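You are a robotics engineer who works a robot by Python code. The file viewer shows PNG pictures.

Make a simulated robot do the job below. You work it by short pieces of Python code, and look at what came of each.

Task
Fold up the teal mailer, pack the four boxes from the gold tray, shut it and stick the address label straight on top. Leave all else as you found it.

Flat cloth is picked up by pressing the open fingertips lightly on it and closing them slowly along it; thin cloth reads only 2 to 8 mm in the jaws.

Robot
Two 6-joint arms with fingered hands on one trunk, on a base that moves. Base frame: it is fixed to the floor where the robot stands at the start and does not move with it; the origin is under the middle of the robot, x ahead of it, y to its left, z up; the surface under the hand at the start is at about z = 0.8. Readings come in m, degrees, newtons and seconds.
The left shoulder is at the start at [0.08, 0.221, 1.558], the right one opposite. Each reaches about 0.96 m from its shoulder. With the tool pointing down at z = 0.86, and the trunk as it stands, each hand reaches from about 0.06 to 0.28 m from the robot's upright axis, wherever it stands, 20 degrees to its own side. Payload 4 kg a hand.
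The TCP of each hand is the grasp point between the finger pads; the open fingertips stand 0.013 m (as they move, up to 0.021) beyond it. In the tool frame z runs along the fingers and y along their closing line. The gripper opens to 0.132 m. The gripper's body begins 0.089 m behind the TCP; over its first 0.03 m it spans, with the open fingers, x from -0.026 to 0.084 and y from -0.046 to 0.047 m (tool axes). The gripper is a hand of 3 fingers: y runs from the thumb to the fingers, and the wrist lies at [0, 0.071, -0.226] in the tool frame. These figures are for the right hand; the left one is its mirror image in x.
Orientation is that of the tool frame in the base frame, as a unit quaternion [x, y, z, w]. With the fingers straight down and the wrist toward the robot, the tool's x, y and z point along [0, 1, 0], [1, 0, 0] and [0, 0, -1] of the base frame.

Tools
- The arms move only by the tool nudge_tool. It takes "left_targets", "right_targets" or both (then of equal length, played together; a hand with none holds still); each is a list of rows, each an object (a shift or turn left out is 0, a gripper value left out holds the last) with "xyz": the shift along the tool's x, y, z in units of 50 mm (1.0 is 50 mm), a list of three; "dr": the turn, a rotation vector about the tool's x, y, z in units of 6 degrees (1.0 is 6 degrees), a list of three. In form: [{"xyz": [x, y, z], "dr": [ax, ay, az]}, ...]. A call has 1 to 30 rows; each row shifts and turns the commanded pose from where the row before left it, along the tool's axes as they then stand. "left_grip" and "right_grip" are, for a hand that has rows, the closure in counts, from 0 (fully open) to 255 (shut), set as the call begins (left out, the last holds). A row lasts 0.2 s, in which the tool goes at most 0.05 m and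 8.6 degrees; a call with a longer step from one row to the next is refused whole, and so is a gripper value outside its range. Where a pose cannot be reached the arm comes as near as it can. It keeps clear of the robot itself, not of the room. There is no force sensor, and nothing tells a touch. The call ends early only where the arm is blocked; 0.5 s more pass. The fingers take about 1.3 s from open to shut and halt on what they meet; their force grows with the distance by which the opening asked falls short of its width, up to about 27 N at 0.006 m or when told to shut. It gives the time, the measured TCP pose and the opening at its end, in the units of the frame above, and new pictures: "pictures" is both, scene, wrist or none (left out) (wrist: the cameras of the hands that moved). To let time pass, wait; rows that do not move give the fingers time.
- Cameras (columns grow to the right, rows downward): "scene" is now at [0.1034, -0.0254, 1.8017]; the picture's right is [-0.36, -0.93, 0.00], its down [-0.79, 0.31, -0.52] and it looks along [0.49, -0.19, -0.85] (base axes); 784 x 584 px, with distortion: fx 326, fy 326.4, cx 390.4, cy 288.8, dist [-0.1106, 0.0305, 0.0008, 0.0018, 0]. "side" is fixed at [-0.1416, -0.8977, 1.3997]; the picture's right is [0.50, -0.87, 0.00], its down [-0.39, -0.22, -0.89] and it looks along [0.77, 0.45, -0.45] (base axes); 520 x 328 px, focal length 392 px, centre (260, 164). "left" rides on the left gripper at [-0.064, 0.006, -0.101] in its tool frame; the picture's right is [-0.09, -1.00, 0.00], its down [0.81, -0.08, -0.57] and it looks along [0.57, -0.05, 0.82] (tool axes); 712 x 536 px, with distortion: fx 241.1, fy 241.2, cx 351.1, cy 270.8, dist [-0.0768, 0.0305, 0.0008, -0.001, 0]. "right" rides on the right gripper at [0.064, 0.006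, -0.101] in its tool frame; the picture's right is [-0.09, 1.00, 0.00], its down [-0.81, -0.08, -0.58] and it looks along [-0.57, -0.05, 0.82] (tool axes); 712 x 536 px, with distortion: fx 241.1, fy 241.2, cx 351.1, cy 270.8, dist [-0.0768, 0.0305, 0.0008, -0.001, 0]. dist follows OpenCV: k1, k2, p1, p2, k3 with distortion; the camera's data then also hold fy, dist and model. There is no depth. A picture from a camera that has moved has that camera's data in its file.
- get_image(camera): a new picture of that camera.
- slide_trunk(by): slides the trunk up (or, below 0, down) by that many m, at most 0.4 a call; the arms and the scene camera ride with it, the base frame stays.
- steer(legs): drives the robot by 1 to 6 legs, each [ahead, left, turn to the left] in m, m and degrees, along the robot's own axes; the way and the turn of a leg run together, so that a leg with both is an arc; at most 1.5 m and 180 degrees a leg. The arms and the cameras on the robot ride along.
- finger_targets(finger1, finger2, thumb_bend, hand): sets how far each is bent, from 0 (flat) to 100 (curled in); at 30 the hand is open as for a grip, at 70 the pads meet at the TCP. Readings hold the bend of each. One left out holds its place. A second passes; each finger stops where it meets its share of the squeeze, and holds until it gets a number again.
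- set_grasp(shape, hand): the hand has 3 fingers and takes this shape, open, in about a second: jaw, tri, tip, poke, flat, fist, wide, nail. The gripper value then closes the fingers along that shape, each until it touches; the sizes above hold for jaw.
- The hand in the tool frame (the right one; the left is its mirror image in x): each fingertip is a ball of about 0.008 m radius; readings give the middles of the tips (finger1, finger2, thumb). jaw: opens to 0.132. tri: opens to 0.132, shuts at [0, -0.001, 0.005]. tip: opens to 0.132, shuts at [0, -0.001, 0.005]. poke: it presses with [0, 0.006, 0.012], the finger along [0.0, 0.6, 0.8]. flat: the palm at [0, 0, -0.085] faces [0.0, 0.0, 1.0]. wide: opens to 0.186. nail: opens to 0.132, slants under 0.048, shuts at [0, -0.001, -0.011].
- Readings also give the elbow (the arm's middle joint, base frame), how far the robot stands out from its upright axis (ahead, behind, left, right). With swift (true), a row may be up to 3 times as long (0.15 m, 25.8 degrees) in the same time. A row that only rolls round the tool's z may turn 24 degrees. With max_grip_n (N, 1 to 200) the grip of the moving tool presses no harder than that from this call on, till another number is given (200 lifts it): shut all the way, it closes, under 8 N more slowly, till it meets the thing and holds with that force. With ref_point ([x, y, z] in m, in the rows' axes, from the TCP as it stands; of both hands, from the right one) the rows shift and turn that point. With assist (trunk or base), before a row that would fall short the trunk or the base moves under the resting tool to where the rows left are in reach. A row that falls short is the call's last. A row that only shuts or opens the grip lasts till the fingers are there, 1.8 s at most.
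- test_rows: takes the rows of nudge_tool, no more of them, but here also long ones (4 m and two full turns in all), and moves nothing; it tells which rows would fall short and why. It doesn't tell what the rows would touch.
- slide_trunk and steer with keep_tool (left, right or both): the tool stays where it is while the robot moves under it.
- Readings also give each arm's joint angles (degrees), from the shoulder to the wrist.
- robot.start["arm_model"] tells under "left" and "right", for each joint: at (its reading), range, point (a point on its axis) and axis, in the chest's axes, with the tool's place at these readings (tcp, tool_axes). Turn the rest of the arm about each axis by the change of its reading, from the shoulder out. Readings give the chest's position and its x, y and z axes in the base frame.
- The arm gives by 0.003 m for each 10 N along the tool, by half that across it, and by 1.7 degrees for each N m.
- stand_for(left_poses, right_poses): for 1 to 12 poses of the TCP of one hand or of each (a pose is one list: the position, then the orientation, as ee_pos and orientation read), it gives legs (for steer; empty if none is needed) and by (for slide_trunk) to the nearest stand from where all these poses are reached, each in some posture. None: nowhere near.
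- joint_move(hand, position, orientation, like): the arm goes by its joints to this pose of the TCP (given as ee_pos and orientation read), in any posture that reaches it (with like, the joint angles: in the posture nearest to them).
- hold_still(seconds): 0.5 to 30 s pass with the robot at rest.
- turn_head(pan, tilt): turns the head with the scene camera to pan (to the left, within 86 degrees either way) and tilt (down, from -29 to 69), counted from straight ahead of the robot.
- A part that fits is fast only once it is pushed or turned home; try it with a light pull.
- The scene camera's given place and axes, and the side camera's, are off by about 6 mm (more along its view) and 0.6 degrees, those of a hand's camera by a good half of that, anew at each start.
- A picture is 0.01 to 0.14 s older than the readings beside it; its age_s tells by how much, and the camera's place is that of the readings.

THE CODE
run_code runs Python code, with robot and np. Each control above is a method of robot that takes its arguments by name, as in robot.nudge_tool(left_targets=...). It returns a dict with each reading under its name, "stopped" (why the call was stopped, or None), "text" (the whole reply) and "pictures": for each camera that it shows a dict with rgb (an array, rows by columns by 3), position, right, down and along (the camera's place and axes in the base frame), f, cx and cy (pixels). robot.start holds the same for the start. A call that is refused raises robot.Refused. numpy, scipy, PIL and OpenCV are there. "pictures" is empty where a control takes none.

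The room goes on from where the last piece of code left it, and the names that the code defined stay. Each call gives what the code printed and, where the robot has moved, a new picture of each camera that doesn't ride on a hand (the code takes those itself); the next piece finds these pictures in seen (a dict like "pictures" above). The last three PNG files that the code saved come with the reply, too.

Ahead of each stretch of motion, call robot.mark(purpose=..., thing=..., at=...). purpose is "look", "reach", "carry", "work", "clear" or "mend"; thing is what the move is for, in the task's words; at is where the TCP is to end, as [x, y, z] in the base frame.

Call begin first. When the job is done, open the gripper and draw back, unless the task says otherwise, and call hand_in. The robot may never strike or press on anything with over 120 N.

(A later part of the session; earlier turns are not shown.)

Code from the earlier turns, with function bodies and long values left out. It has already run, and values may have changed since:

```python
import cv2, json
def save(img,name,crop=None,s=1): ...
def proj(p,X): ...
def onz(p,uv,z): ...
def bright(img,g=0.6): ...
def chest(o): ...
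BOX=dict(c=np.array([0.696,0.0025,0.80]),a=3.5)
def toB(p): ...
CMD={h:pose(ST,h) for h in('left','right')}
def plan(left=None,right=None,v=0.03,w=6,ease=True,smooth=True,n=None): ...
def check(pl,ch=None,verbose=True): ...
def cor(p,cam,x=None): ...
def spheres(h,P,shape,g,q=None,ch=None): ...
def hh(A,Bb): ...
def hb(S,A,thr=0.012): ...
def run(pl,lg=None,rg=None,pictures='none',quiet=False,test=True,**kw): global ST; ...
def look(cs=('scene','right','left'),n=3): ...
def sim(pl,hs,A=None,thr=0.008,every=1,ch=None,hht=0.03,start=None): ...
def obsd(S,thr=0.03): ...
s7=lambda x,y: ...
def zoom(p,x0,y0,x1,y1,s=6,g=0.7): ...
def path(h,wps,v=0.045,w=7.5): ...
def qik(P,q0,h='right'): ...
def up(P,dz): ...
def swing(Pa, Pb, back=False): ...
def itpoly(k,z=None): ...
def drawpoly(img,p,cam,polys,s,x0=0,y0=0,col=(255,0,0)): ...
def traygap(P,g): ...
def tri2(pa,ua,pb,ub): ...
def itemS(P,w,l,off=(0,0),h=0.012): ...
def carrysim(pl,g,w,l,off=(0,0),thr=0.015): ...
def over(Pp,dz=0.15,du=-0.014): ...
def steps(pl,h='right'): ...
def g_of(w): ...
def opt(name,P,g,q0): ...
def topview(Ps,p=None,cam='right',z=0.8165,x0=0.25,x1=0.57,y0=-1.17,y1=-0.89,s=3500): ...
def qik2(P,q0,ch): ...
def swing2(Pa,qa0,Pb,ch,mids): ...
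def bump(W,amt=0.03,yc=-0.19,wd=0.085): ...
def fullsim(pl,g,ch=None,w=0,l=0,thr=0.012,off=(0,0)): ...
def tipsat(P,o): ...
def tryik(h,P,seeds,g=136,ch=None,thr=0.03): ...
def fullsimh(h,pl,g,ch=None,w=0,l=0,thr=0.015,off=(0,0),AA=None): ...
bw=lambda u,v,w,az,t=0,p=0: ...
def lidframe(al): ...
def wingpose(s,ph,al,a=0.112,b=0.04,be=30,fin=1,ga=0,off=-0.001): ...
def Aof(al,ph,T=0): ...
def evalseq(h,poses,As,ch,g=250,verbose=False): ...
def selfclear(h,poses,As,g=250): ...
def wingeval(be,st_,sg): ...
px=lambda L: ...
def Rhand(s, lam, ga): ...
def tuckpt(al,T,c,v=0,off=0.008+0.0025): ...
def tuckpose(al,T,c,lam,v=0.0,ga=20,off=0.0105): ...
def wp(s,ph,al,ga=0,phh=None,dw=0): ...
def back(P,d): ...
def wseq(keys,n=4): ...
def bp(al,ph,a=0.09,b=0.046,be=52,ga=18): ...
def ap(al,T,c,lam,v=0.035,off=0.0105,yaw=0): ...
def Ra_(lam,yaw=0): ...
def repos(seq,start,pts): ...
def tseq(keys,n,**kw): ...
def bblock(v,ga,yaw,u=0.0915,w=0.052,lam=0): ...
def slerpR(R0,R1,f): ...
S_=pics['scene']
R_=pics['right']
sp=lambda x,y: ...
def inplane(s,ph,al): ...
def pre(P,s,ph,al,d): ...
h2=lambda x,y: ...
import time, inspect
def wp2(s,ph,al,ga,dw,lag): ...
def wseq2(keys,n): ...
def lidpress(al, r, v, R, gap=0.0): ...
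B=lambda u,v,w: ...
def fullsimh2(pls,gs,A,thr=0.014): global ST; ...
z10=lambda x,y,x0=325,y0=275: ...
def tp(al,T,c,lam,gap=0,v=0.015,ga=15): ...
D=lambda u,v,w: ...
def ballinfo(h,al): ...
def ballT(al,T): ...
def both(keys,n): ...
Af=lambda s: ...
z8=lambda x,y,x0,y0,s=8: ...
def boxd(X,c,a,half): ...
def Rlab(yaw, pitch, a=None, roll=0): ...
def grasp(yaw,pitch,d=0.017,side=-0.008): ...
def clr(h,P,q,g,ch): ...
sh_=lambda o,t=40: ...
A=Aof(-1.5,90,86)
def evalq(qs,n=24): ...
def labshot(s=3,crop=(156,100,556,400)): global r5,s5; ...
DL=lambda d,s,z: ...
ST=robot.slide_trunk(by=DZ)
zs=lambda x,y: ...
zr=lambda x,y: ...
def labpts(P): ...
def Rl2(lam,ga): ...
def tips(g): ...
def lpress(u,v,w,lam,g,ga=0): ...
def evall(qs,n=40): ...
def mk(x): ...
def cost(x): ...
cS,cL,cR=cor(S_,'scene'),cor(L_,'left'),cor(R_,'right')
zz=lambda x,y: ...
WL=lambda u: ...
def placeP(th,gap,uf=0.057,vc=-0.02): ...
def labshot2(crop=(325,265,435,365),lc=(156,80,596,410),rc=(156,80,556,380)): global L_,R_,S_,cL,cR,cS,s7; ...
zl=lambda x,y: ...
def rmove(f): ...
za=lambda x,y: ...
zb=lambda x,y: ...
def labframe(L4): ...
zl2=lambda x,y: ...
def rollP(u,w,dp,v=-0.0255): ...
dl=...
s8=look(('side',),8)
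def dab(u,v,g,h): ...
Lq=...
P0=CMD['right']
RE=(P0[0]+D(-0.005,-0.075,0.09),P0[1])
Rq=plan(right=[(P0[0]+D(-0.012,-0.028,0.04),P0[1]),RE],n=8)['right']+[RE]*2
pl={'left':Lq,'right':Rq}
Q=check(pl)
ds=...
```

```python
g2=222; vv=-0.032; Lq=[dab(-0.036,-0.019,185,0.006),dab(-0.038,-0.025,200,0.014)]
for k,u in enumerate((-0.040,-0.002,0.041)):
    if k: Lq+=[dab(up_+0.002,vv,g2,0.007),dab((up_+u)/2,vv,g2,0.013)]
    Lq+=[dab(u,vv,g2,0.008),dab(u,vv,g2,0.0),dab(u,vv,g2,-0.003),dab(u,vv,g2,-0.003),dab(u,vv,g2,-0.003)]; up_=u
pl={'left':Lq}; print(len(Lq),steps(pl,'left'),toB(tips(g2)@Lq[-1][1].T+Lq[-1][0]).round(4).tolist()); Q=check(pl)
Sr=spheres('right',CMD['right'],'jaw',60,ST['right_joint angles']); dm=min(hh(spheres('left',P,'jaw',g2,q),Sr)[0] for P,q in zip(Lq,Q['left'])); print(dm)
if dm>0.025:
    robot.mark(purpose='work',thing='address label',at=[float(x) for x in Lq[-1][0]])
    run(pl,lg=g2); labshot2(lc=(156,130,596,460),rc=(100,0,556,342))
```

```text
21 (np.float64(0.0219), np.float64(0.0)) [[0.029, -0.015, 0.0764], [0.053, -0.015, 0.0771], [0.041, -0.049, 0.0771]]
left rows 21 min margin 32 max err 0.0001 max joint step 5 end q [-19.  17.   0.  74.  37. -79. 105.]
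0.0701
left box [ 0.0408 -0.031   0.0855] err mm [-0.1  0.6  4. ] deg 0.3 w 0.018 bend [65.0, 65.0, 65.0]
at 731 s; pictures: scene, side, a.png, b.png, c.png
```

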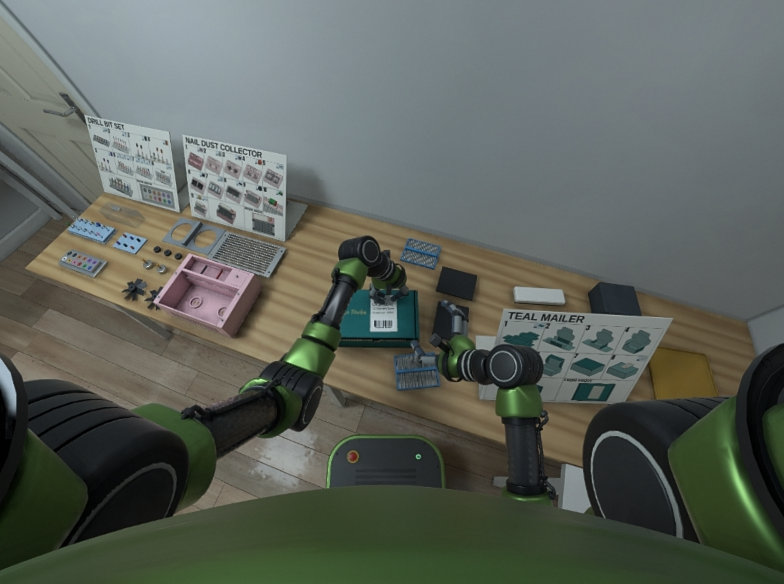

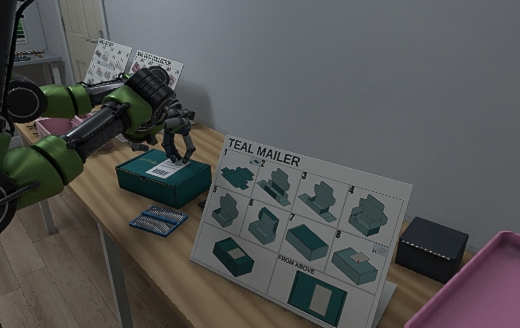

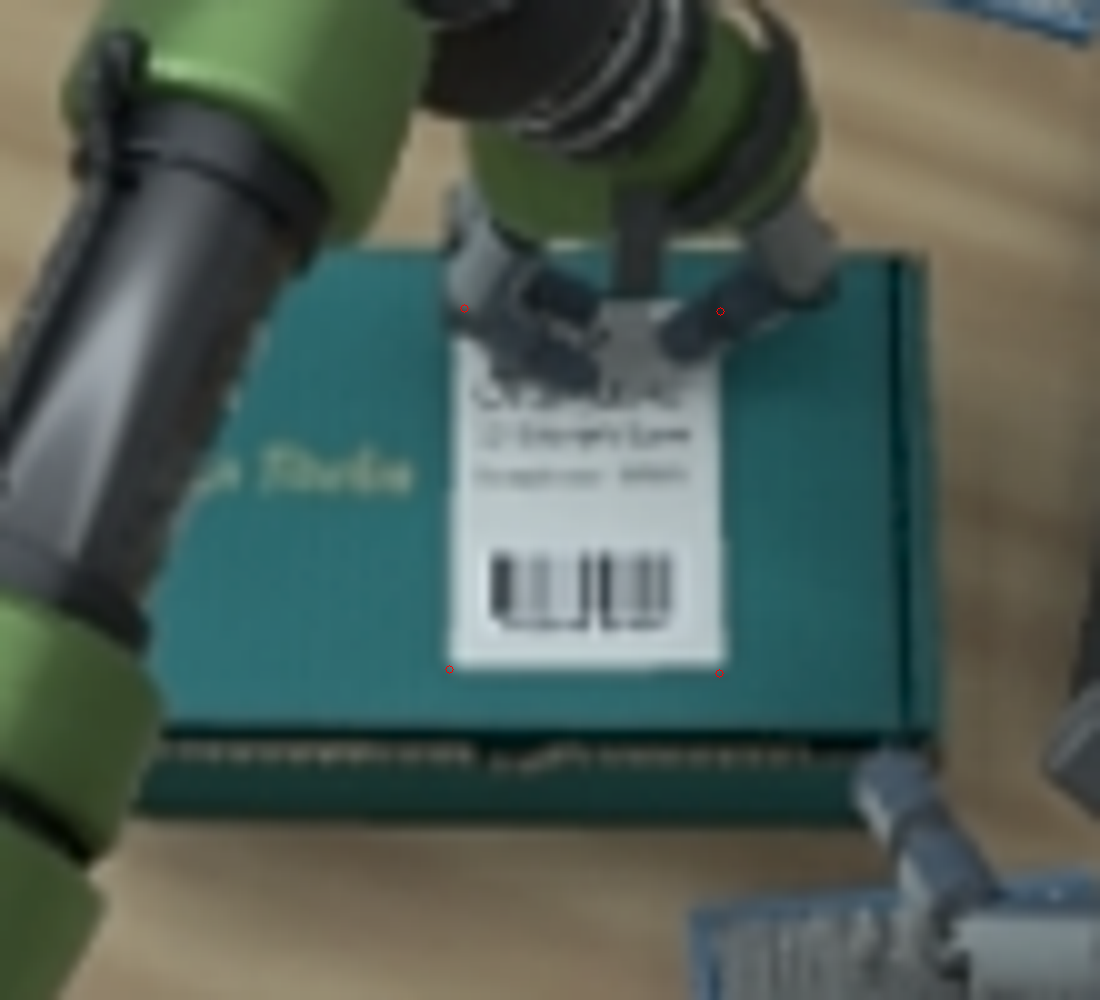

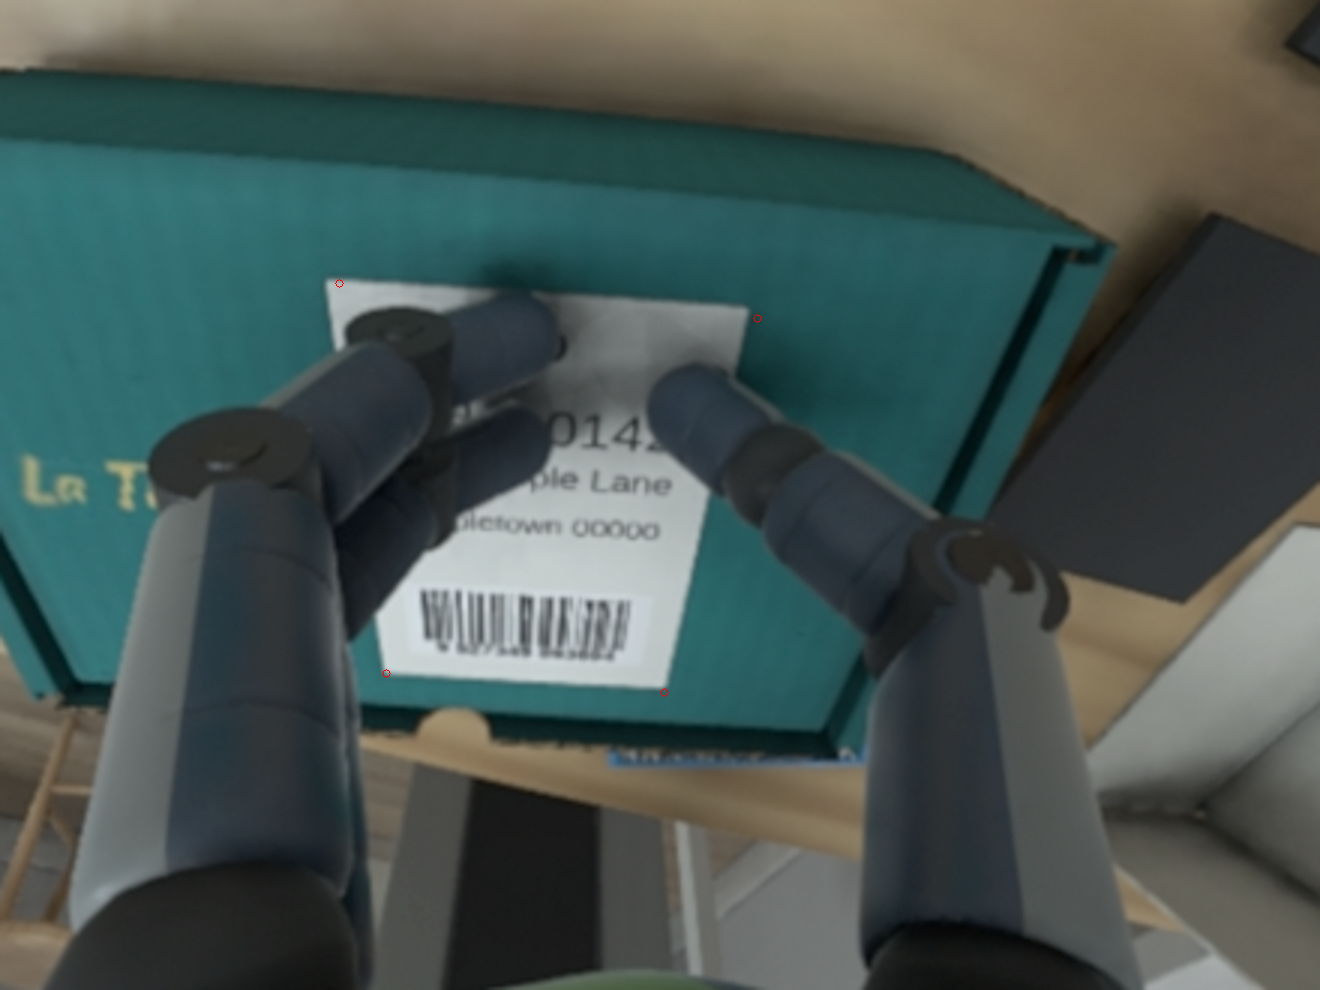

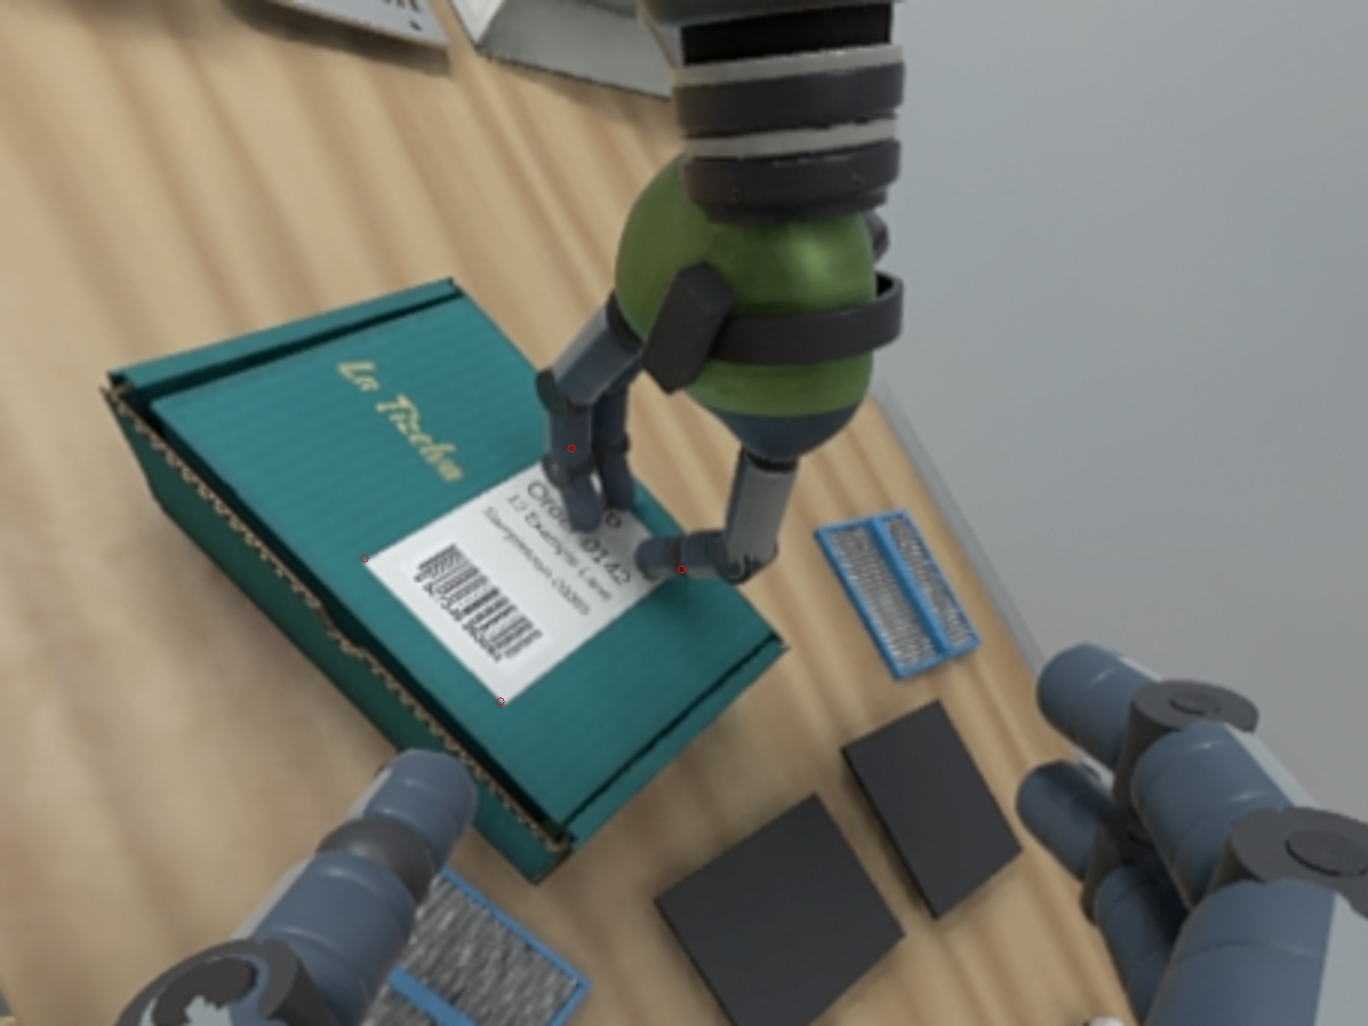

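```python
P0=CMD['left']; LE=(B(-0.03,0.17,0.22),Rl2(28,5))
p1={'left':[(P0[0]+[0,0,0.012],P0[1]),(P0[0]+[0,0,0.028],P0[1])]}
c_=dict(CMD); CMD['left']=p1['left'][-1]
p2=plan(left=[(B(0.03,0.01,0.15),slerpR(P0[1],LE[1],0.3)),LE],v=0.035,w=6); CMD.update(c_)
Q=check({'left':p1['left']+p2['left']})['left']
Sr=spheres('right',CMD['right'],'jaw',60,ST['right_joint angles']); bad=[]
for i,(P,q) in enumerate(zip(p2['left'],Q[2:])):
    S=spheres('left',P,'jaw',max(0,222-39*(i+1)),q); b=hb(S,A,0.02); b.update(obsd(S)); d=hh(S,Sr)[0]
    if b or d<0.04: bad.append((i,b,d))
print(bad)
if not bad:
    robot.mark(purpose='clear',thing='teal mailer',at=[float(x) for x in LE[0]])
    run(p1); run(p2,lg=0)
    labshot2(lc=(200,60,712,444),rc=(100,0,556,342))
```

```text
left rows 11 min margin 18 max err 0.0000 max joint step 7 end q [ 13.  -9.   0. 123.  50. -97.  80.]
[]
left box [ 0.041  -0.0332  0.1083] err mm [ 0.1 -1.6 -1.2] deg 0.1 w 0.0179 bend [65.0, 65.0, 65.0]
left box [-0.0321  0.1695  0.2223] err mm [-2.1 -0.5  2.3] deg 0.2 w 0.1308 bend [30.0, 30.0, 31.0]
at 734 s; pictures: scene, side, a.png, b.png, c.png
```

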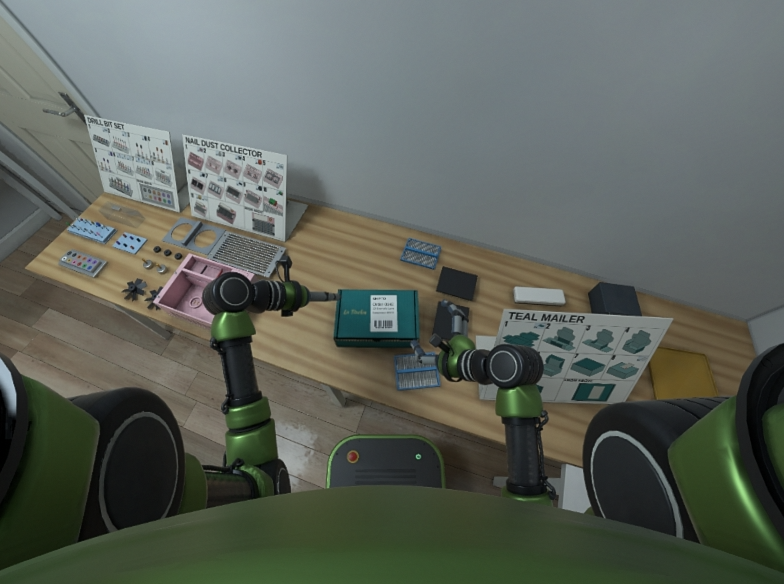

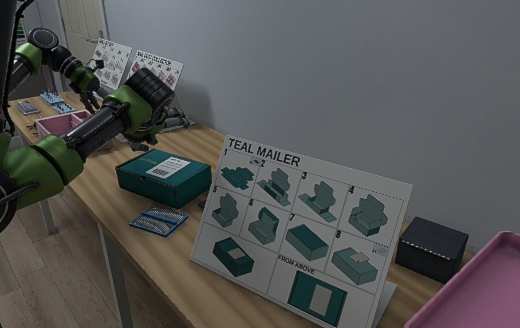

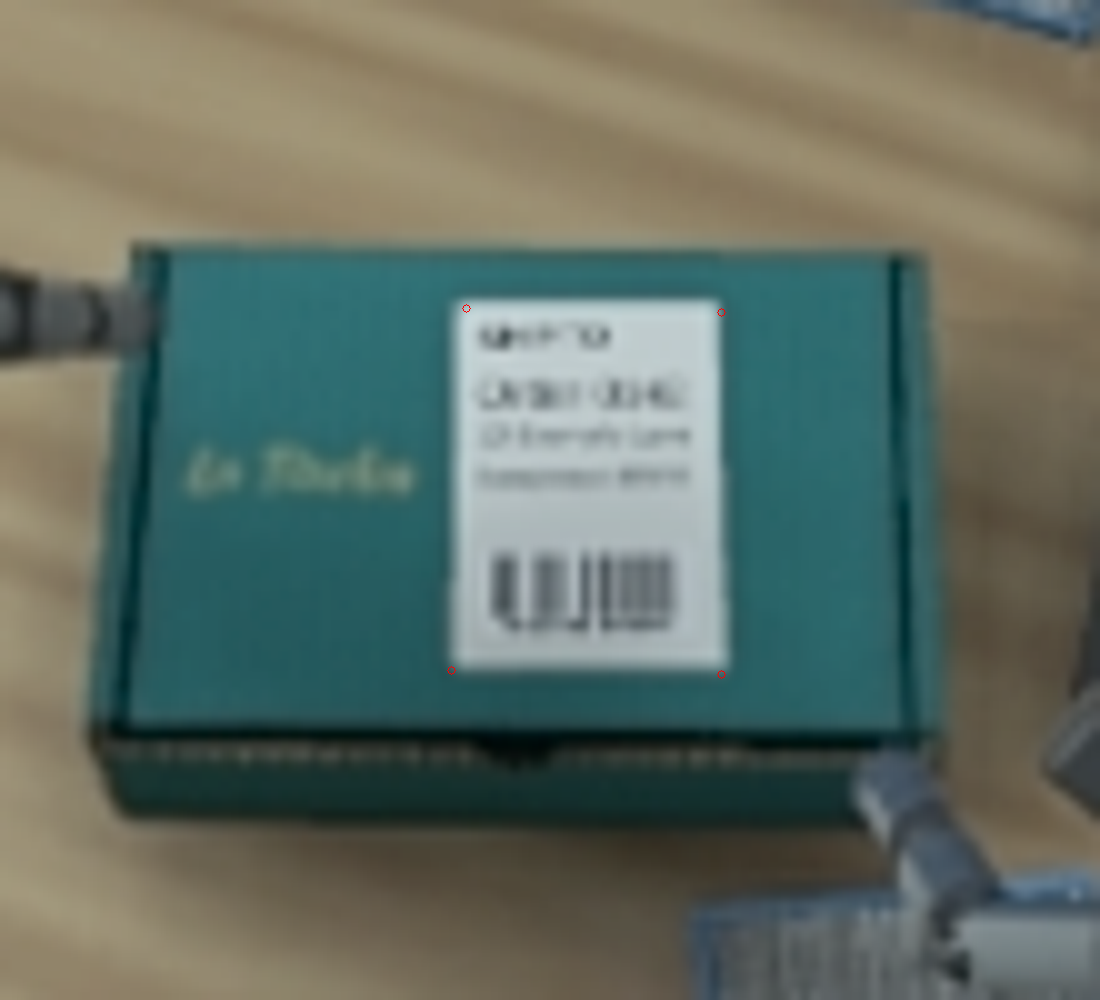

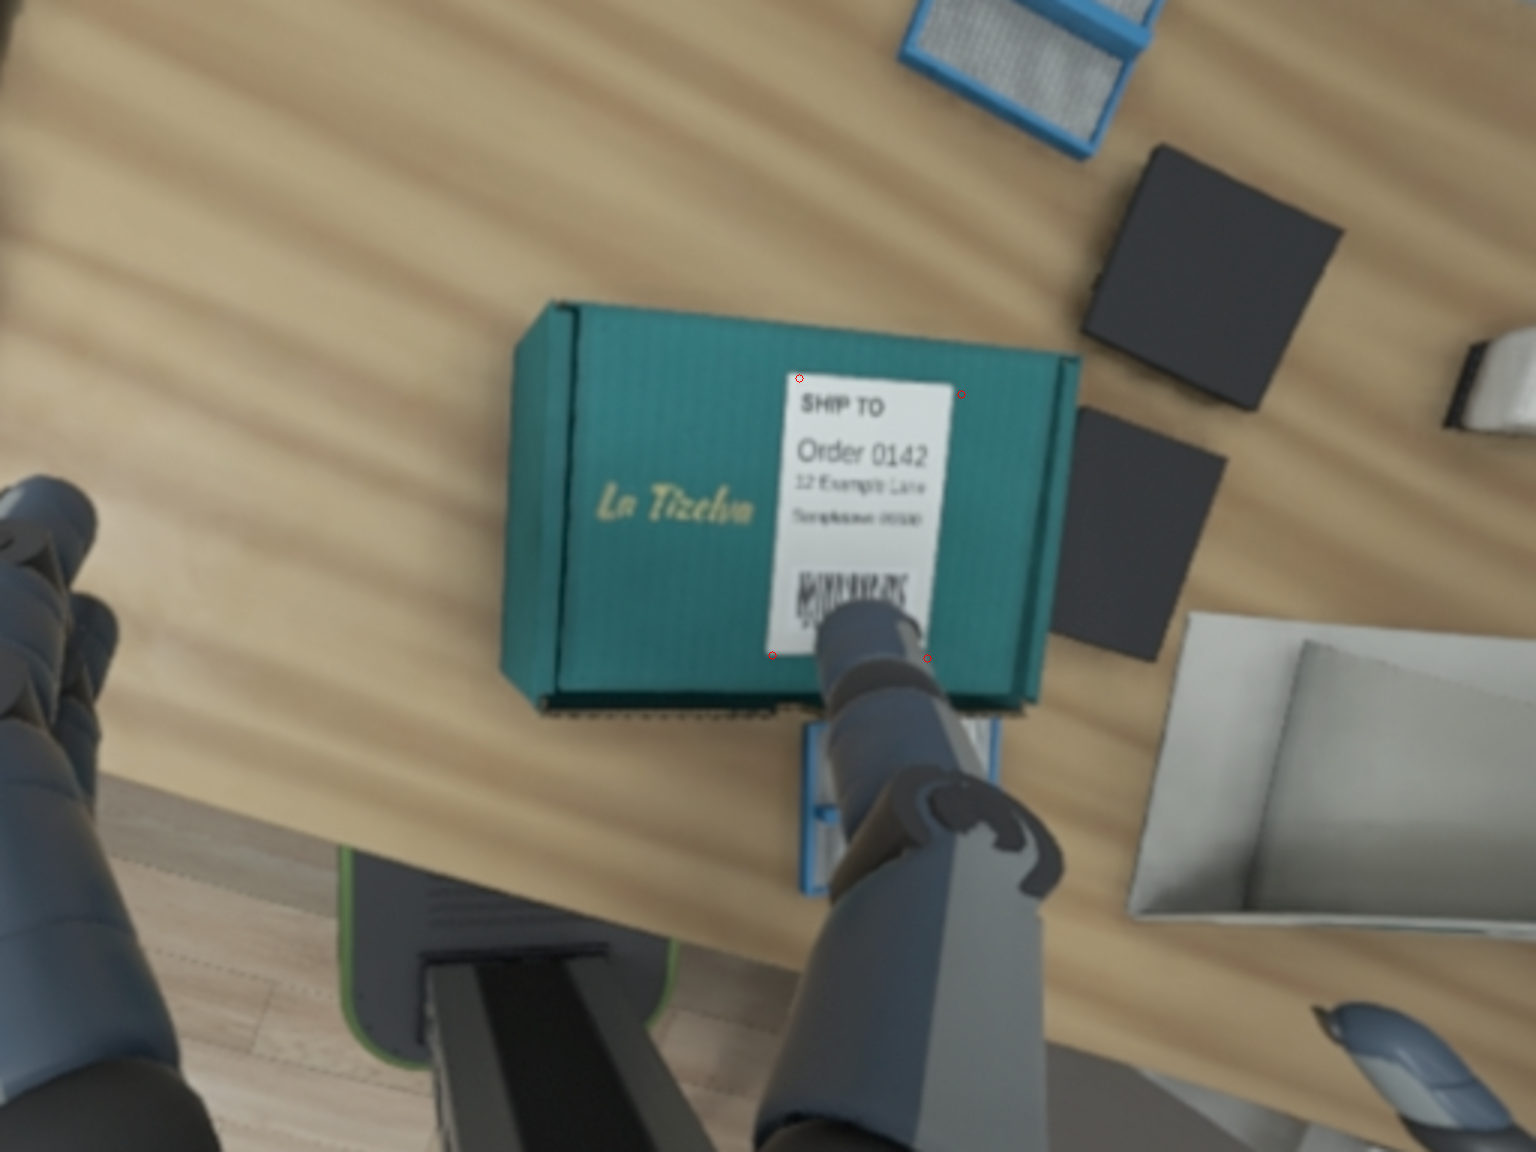

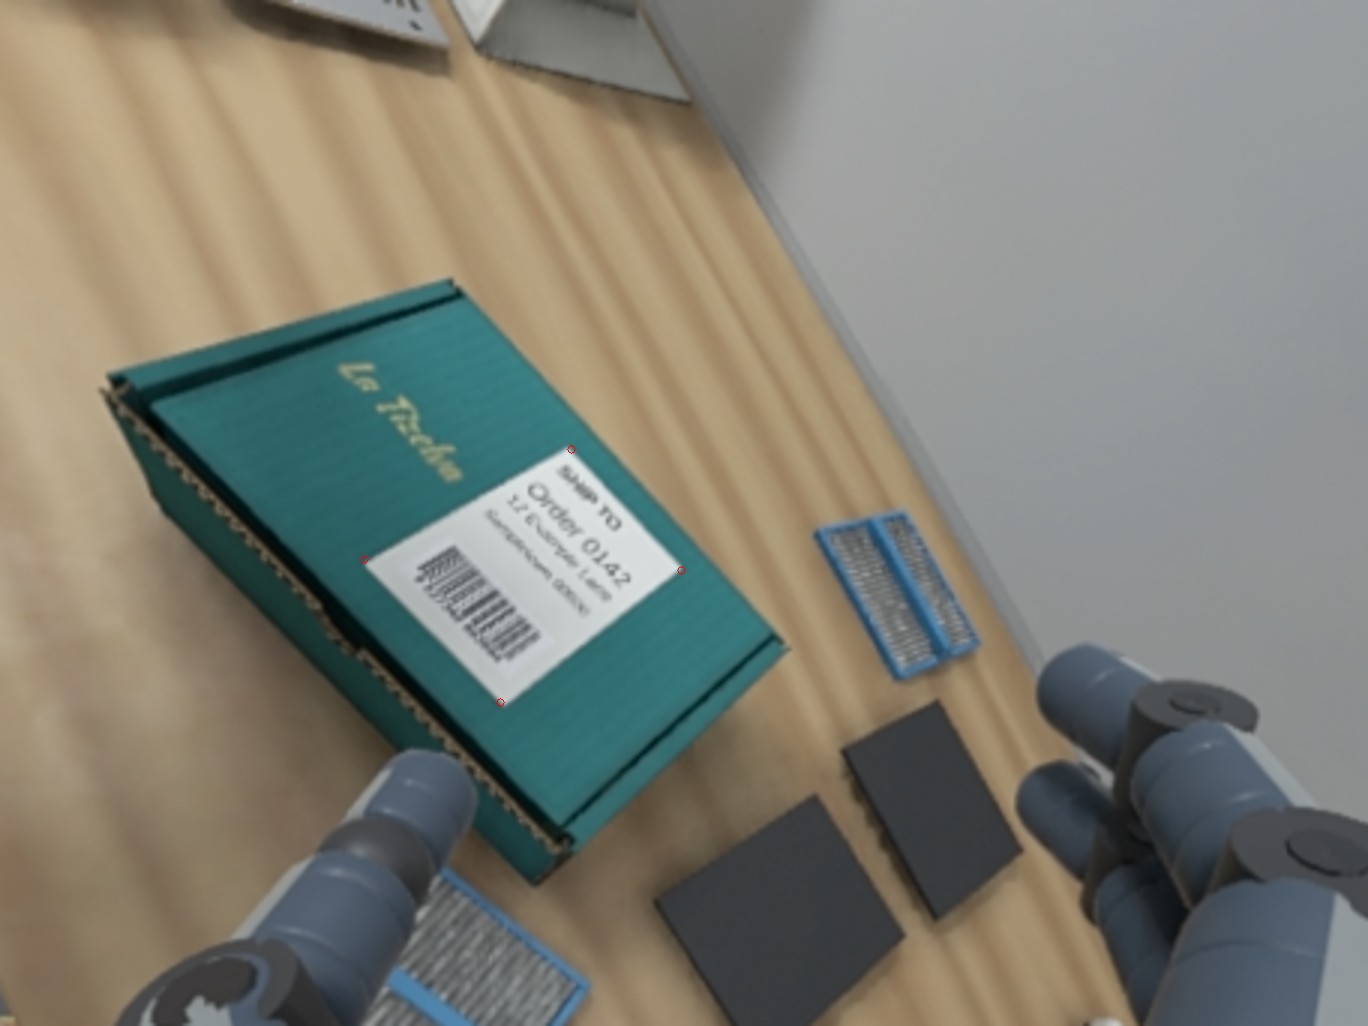

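```python
zl3=lambda x,y:z8(x,y,200,60,3); zr3=lambda x,y:z8(x,y,100,0,3)
w=BOX['c'][2]+0.071
La=toB(onz(cL,[zl3(788,373),zl3(953,385),zl3(766,653)],w)); Li=toB(onz(cL,[zl3(582,306),zl3(1058,355),zl3(1012,695),zl3(560,690)],w))
an=lambda a,b:np.degrees(np.arctan2(*(b-a)[[1,0]]))
print('label far edge',an(La[1],La[0]).round(1),'left edge',an(La[2],La[0]).round(1),'| lid rear',an(Li[1],Li[0]).round(1),'front',an(Li[2],Li[3]).round(1),'left',an(Li[3],Li[0]).round(1),'right',an(Li[2],Li[1]).round(1))
Ls=toB(onz(cS,[zz(456,300),zz(720,302),zz(727,667),zz(452,667)],w)); print(Ls.round(4).tolist(),Ls.mean(0).round(4),an(Ls[3],Ls[0]).round(1),an(Ls[2],Ls[1]).round(1),an(Ls[1],Ls[0]).round(1),an(Ls[2],Ls[3]).round(1))
st=robot.start['pictures']; print(list(st))
save(np.vstack([zoom(st['side'],0,0,520,328,2),zoom(s7['side'],0,0,520,328,2)]),'a.png')
def topview(p,cam,z=0.808):
    xs=np.arange(1.15,0.15,-0.0016); ys=np.arange(1.1,-1.3,-0.0016); X,Y=np.meshgrid(xs,ys,indexing='ij')
    u=proj(cor(p,cam),np.c_[X.ravel(),Y.ravel(),np.full(X.size,z)]).reshape(*X.shape,2).astype(np.float32)
    return cv2.remap(bright(p['rgb'],0.8),u[...,0],u[...,1],cv2.INTER_CUBIC)
save(np.vstack([topview(st['scene'],'scene'),topview(S_,'scene')]),'b.png'); print(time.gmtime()[3:5])
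```

```text
label far edge 91.3 left edge 0.1 | lid rear 90.1 front 90.0 left -0.3 right -0.9
[[0.0601, 0.0209, 0.071], [0.0608, -0.0578, 0.071], [-0.056, -0.0597, 0.071], [-0.0573, 0.0174, 0.071]] [ 0.0019 -0.0198  0.071 ] 1.7 1.0 90.5 90.9
['scene', 'right', 'left', 'side']
(13, 7)
at 734 s; pictures: a.png, b.png
```

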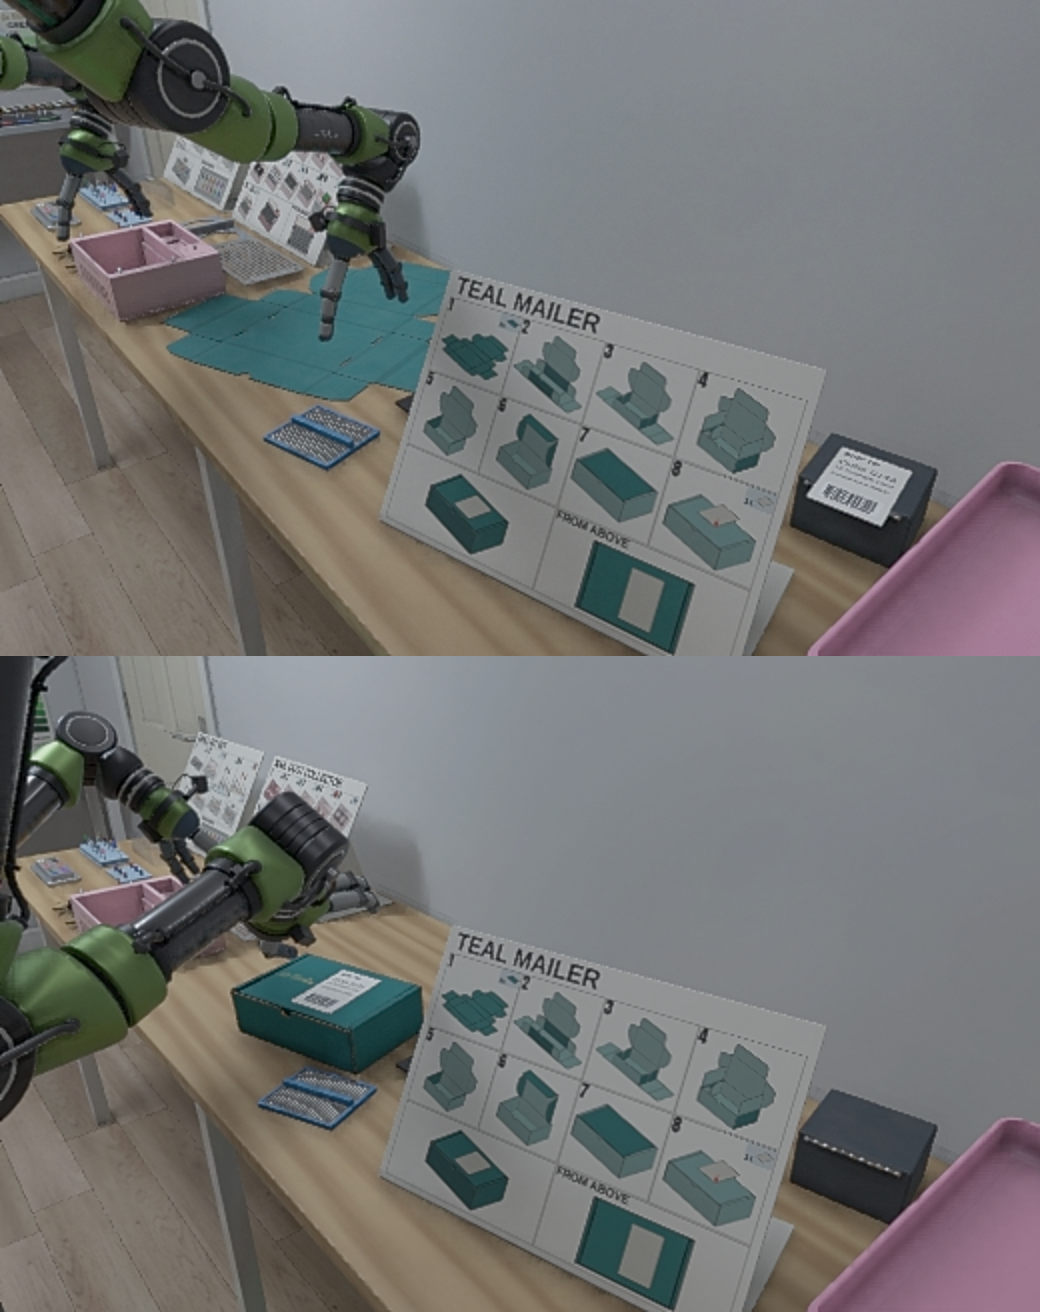

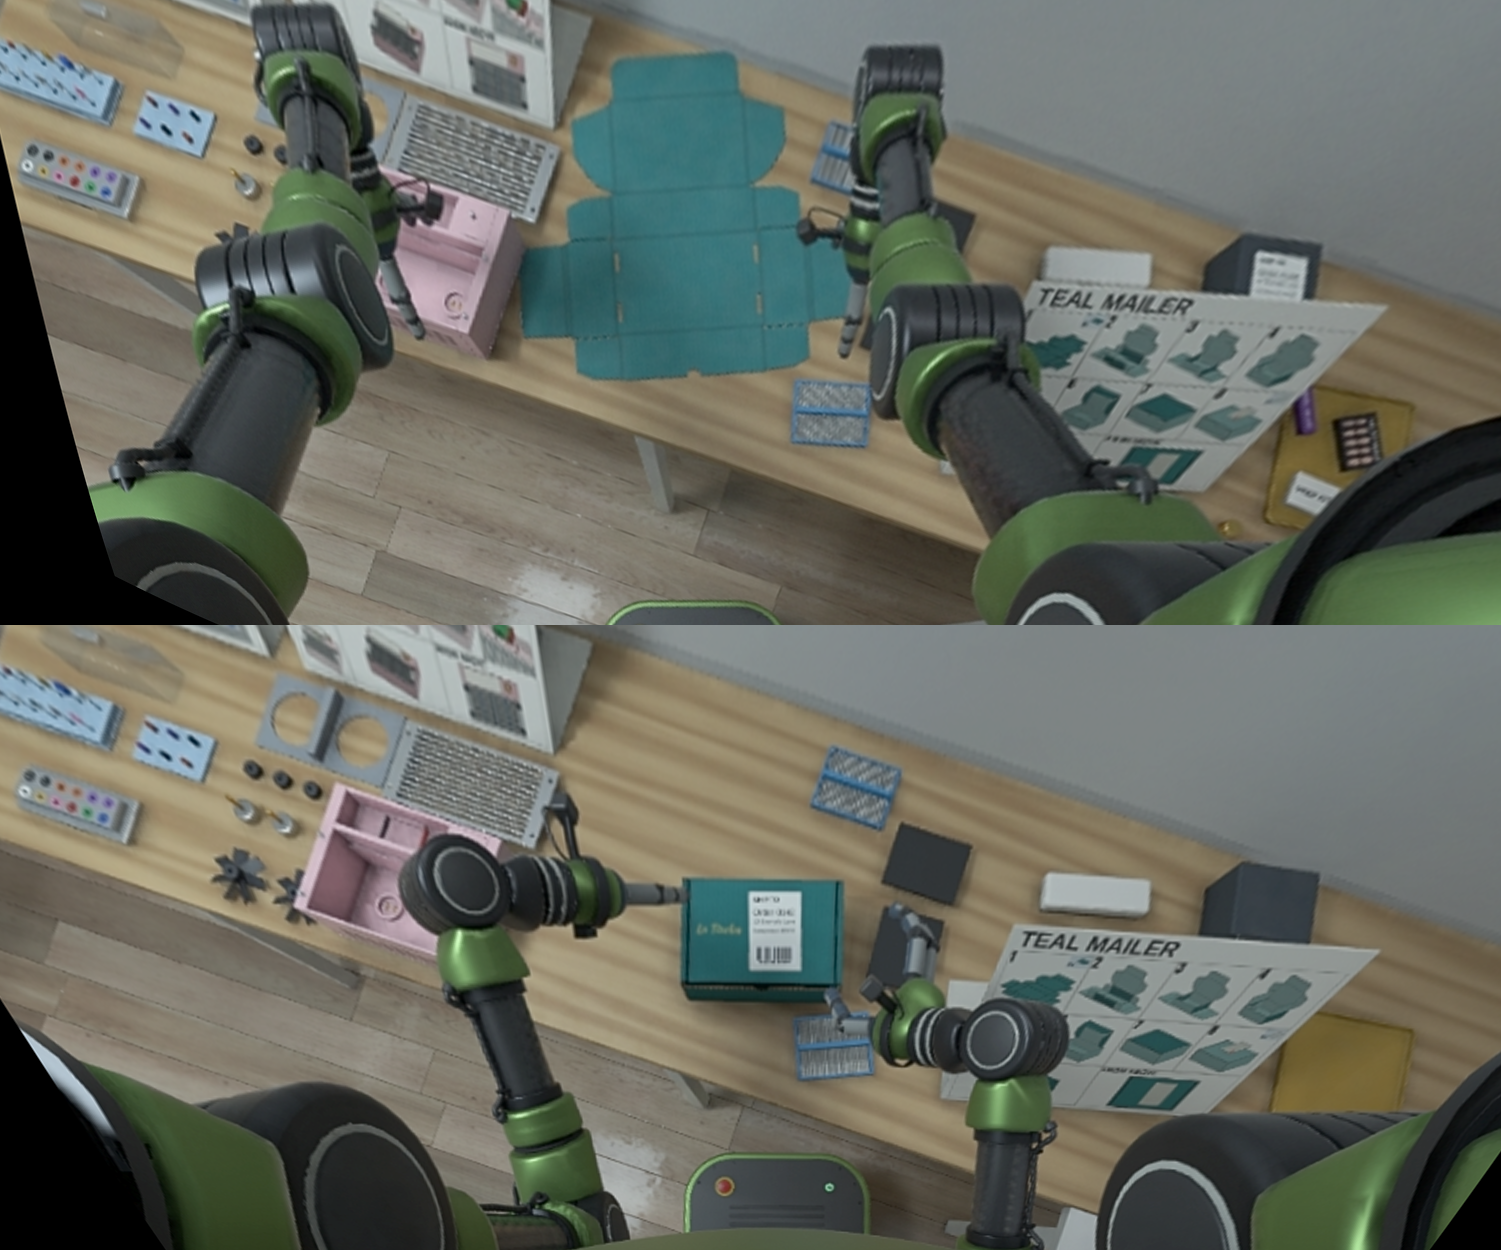

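```python
o=robot.hold_still(seconds=4); s9=look(('right','side'),6)
save(np.hstack([zoom(R_,110,70,380,310,3,0.8),zoom(s9['right'],110,70,380,310,3,0.8)]),'a.png'); save(zoom(s9['side'],105,135,220,215,12,0.7),'b.png')
print(np.abs(R_['rgb'][130:250,210:340].astype(int)-s9['right']['rgb'][130:250,210:340]).mean(),o['left_grip_width'],o['right_grip_width'])
```

```text
2.4954273504273505 0.1308 0.1015
at 738 s; pictures: scene, side, a.png, b.png
```

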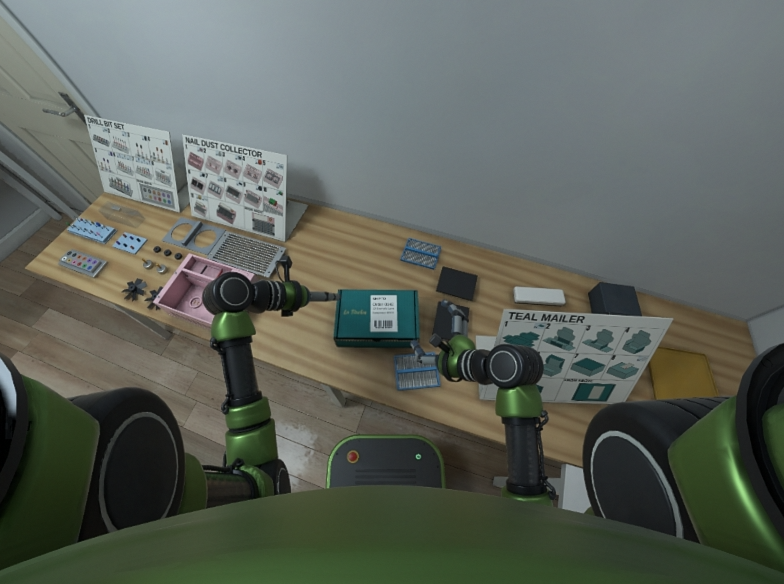

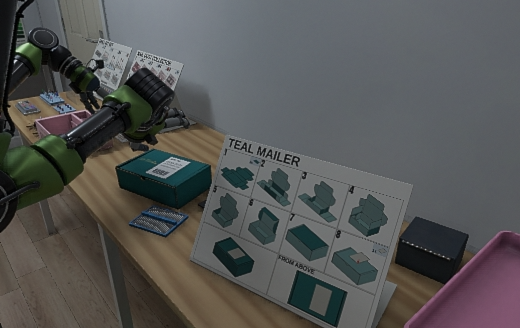

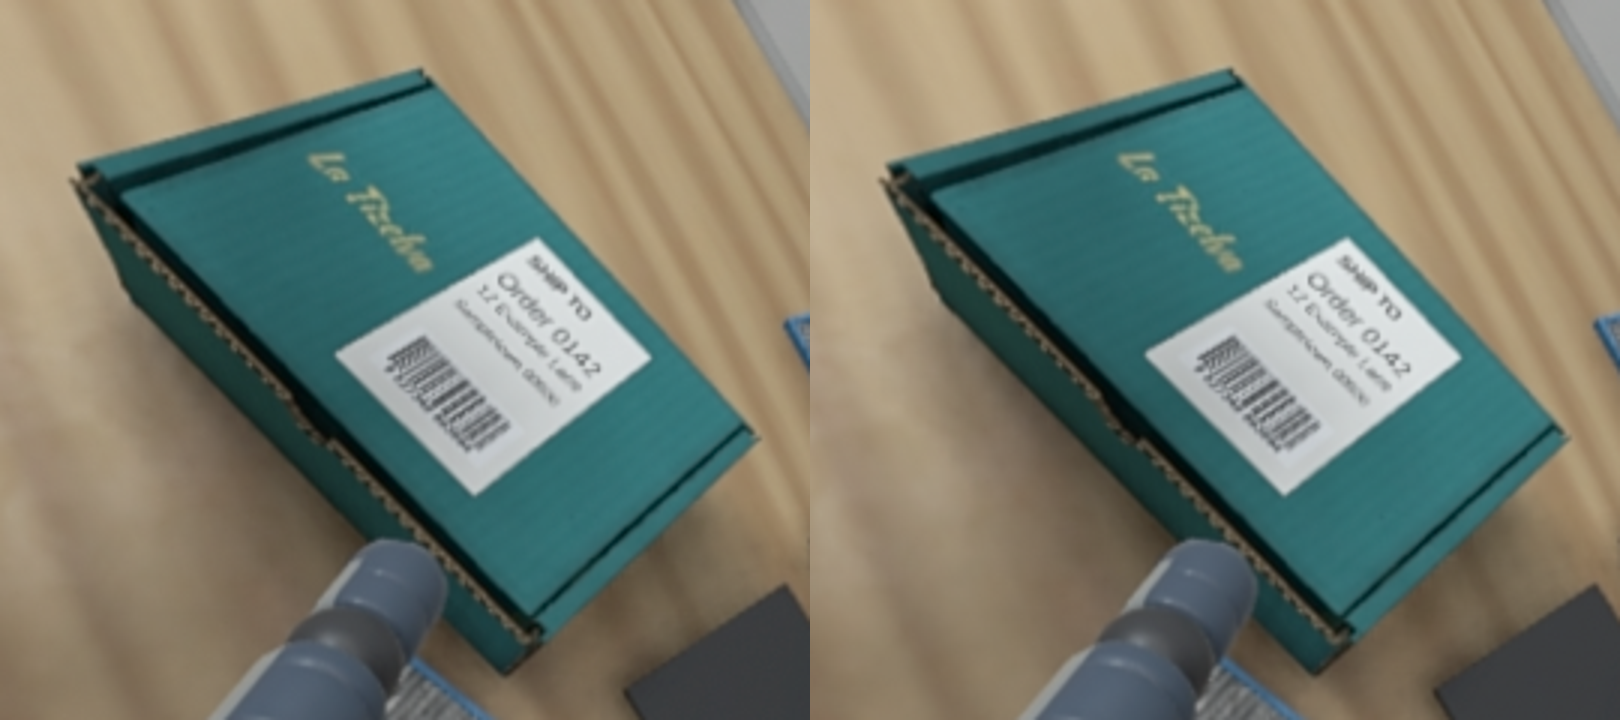

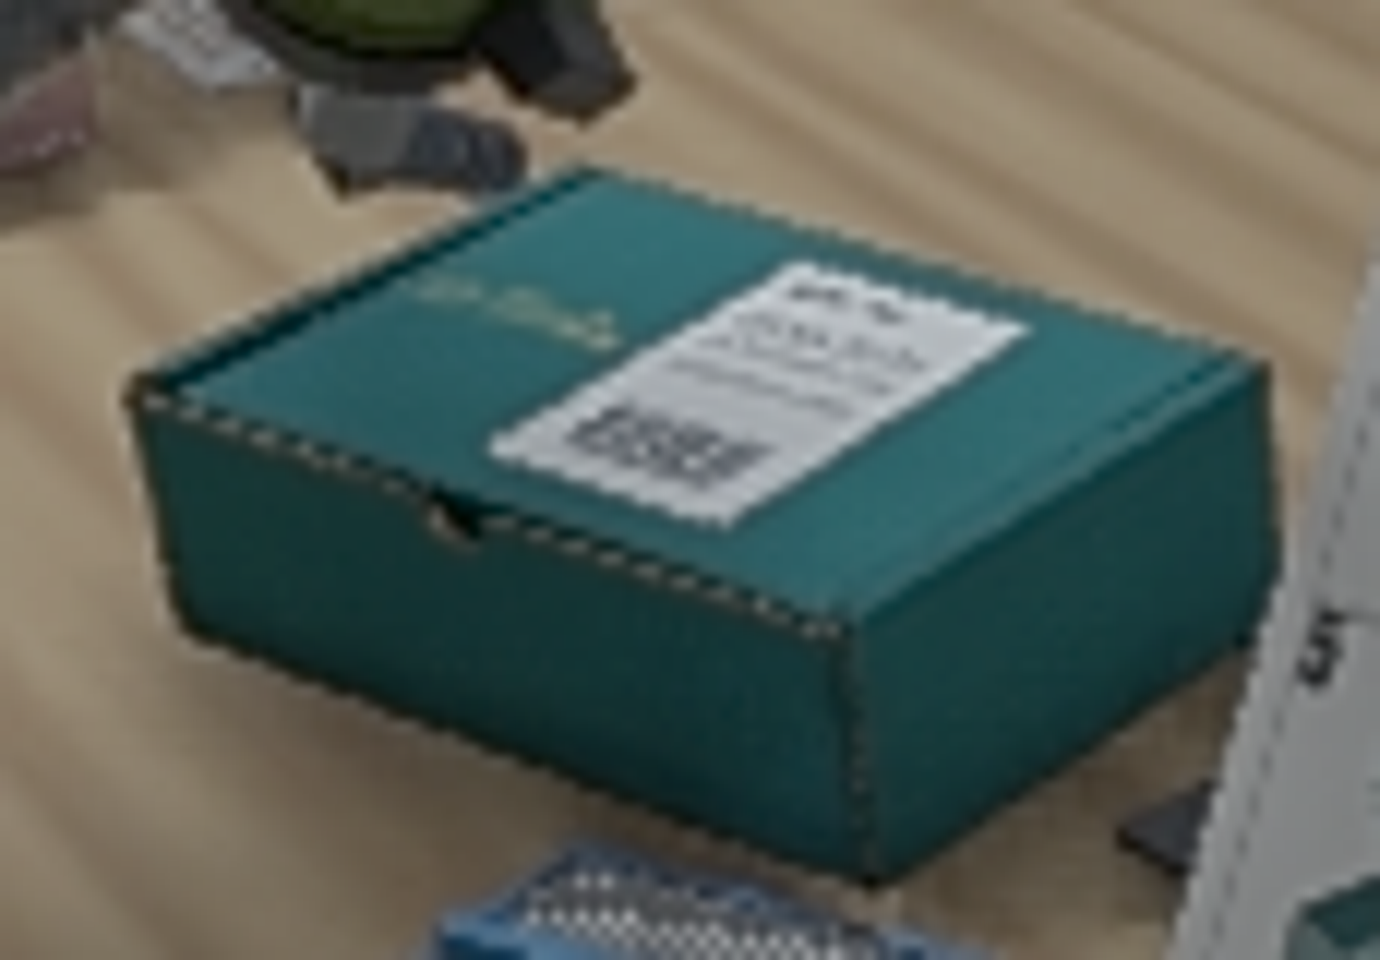

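Request:
hand_in()

```text
Handed in.
```

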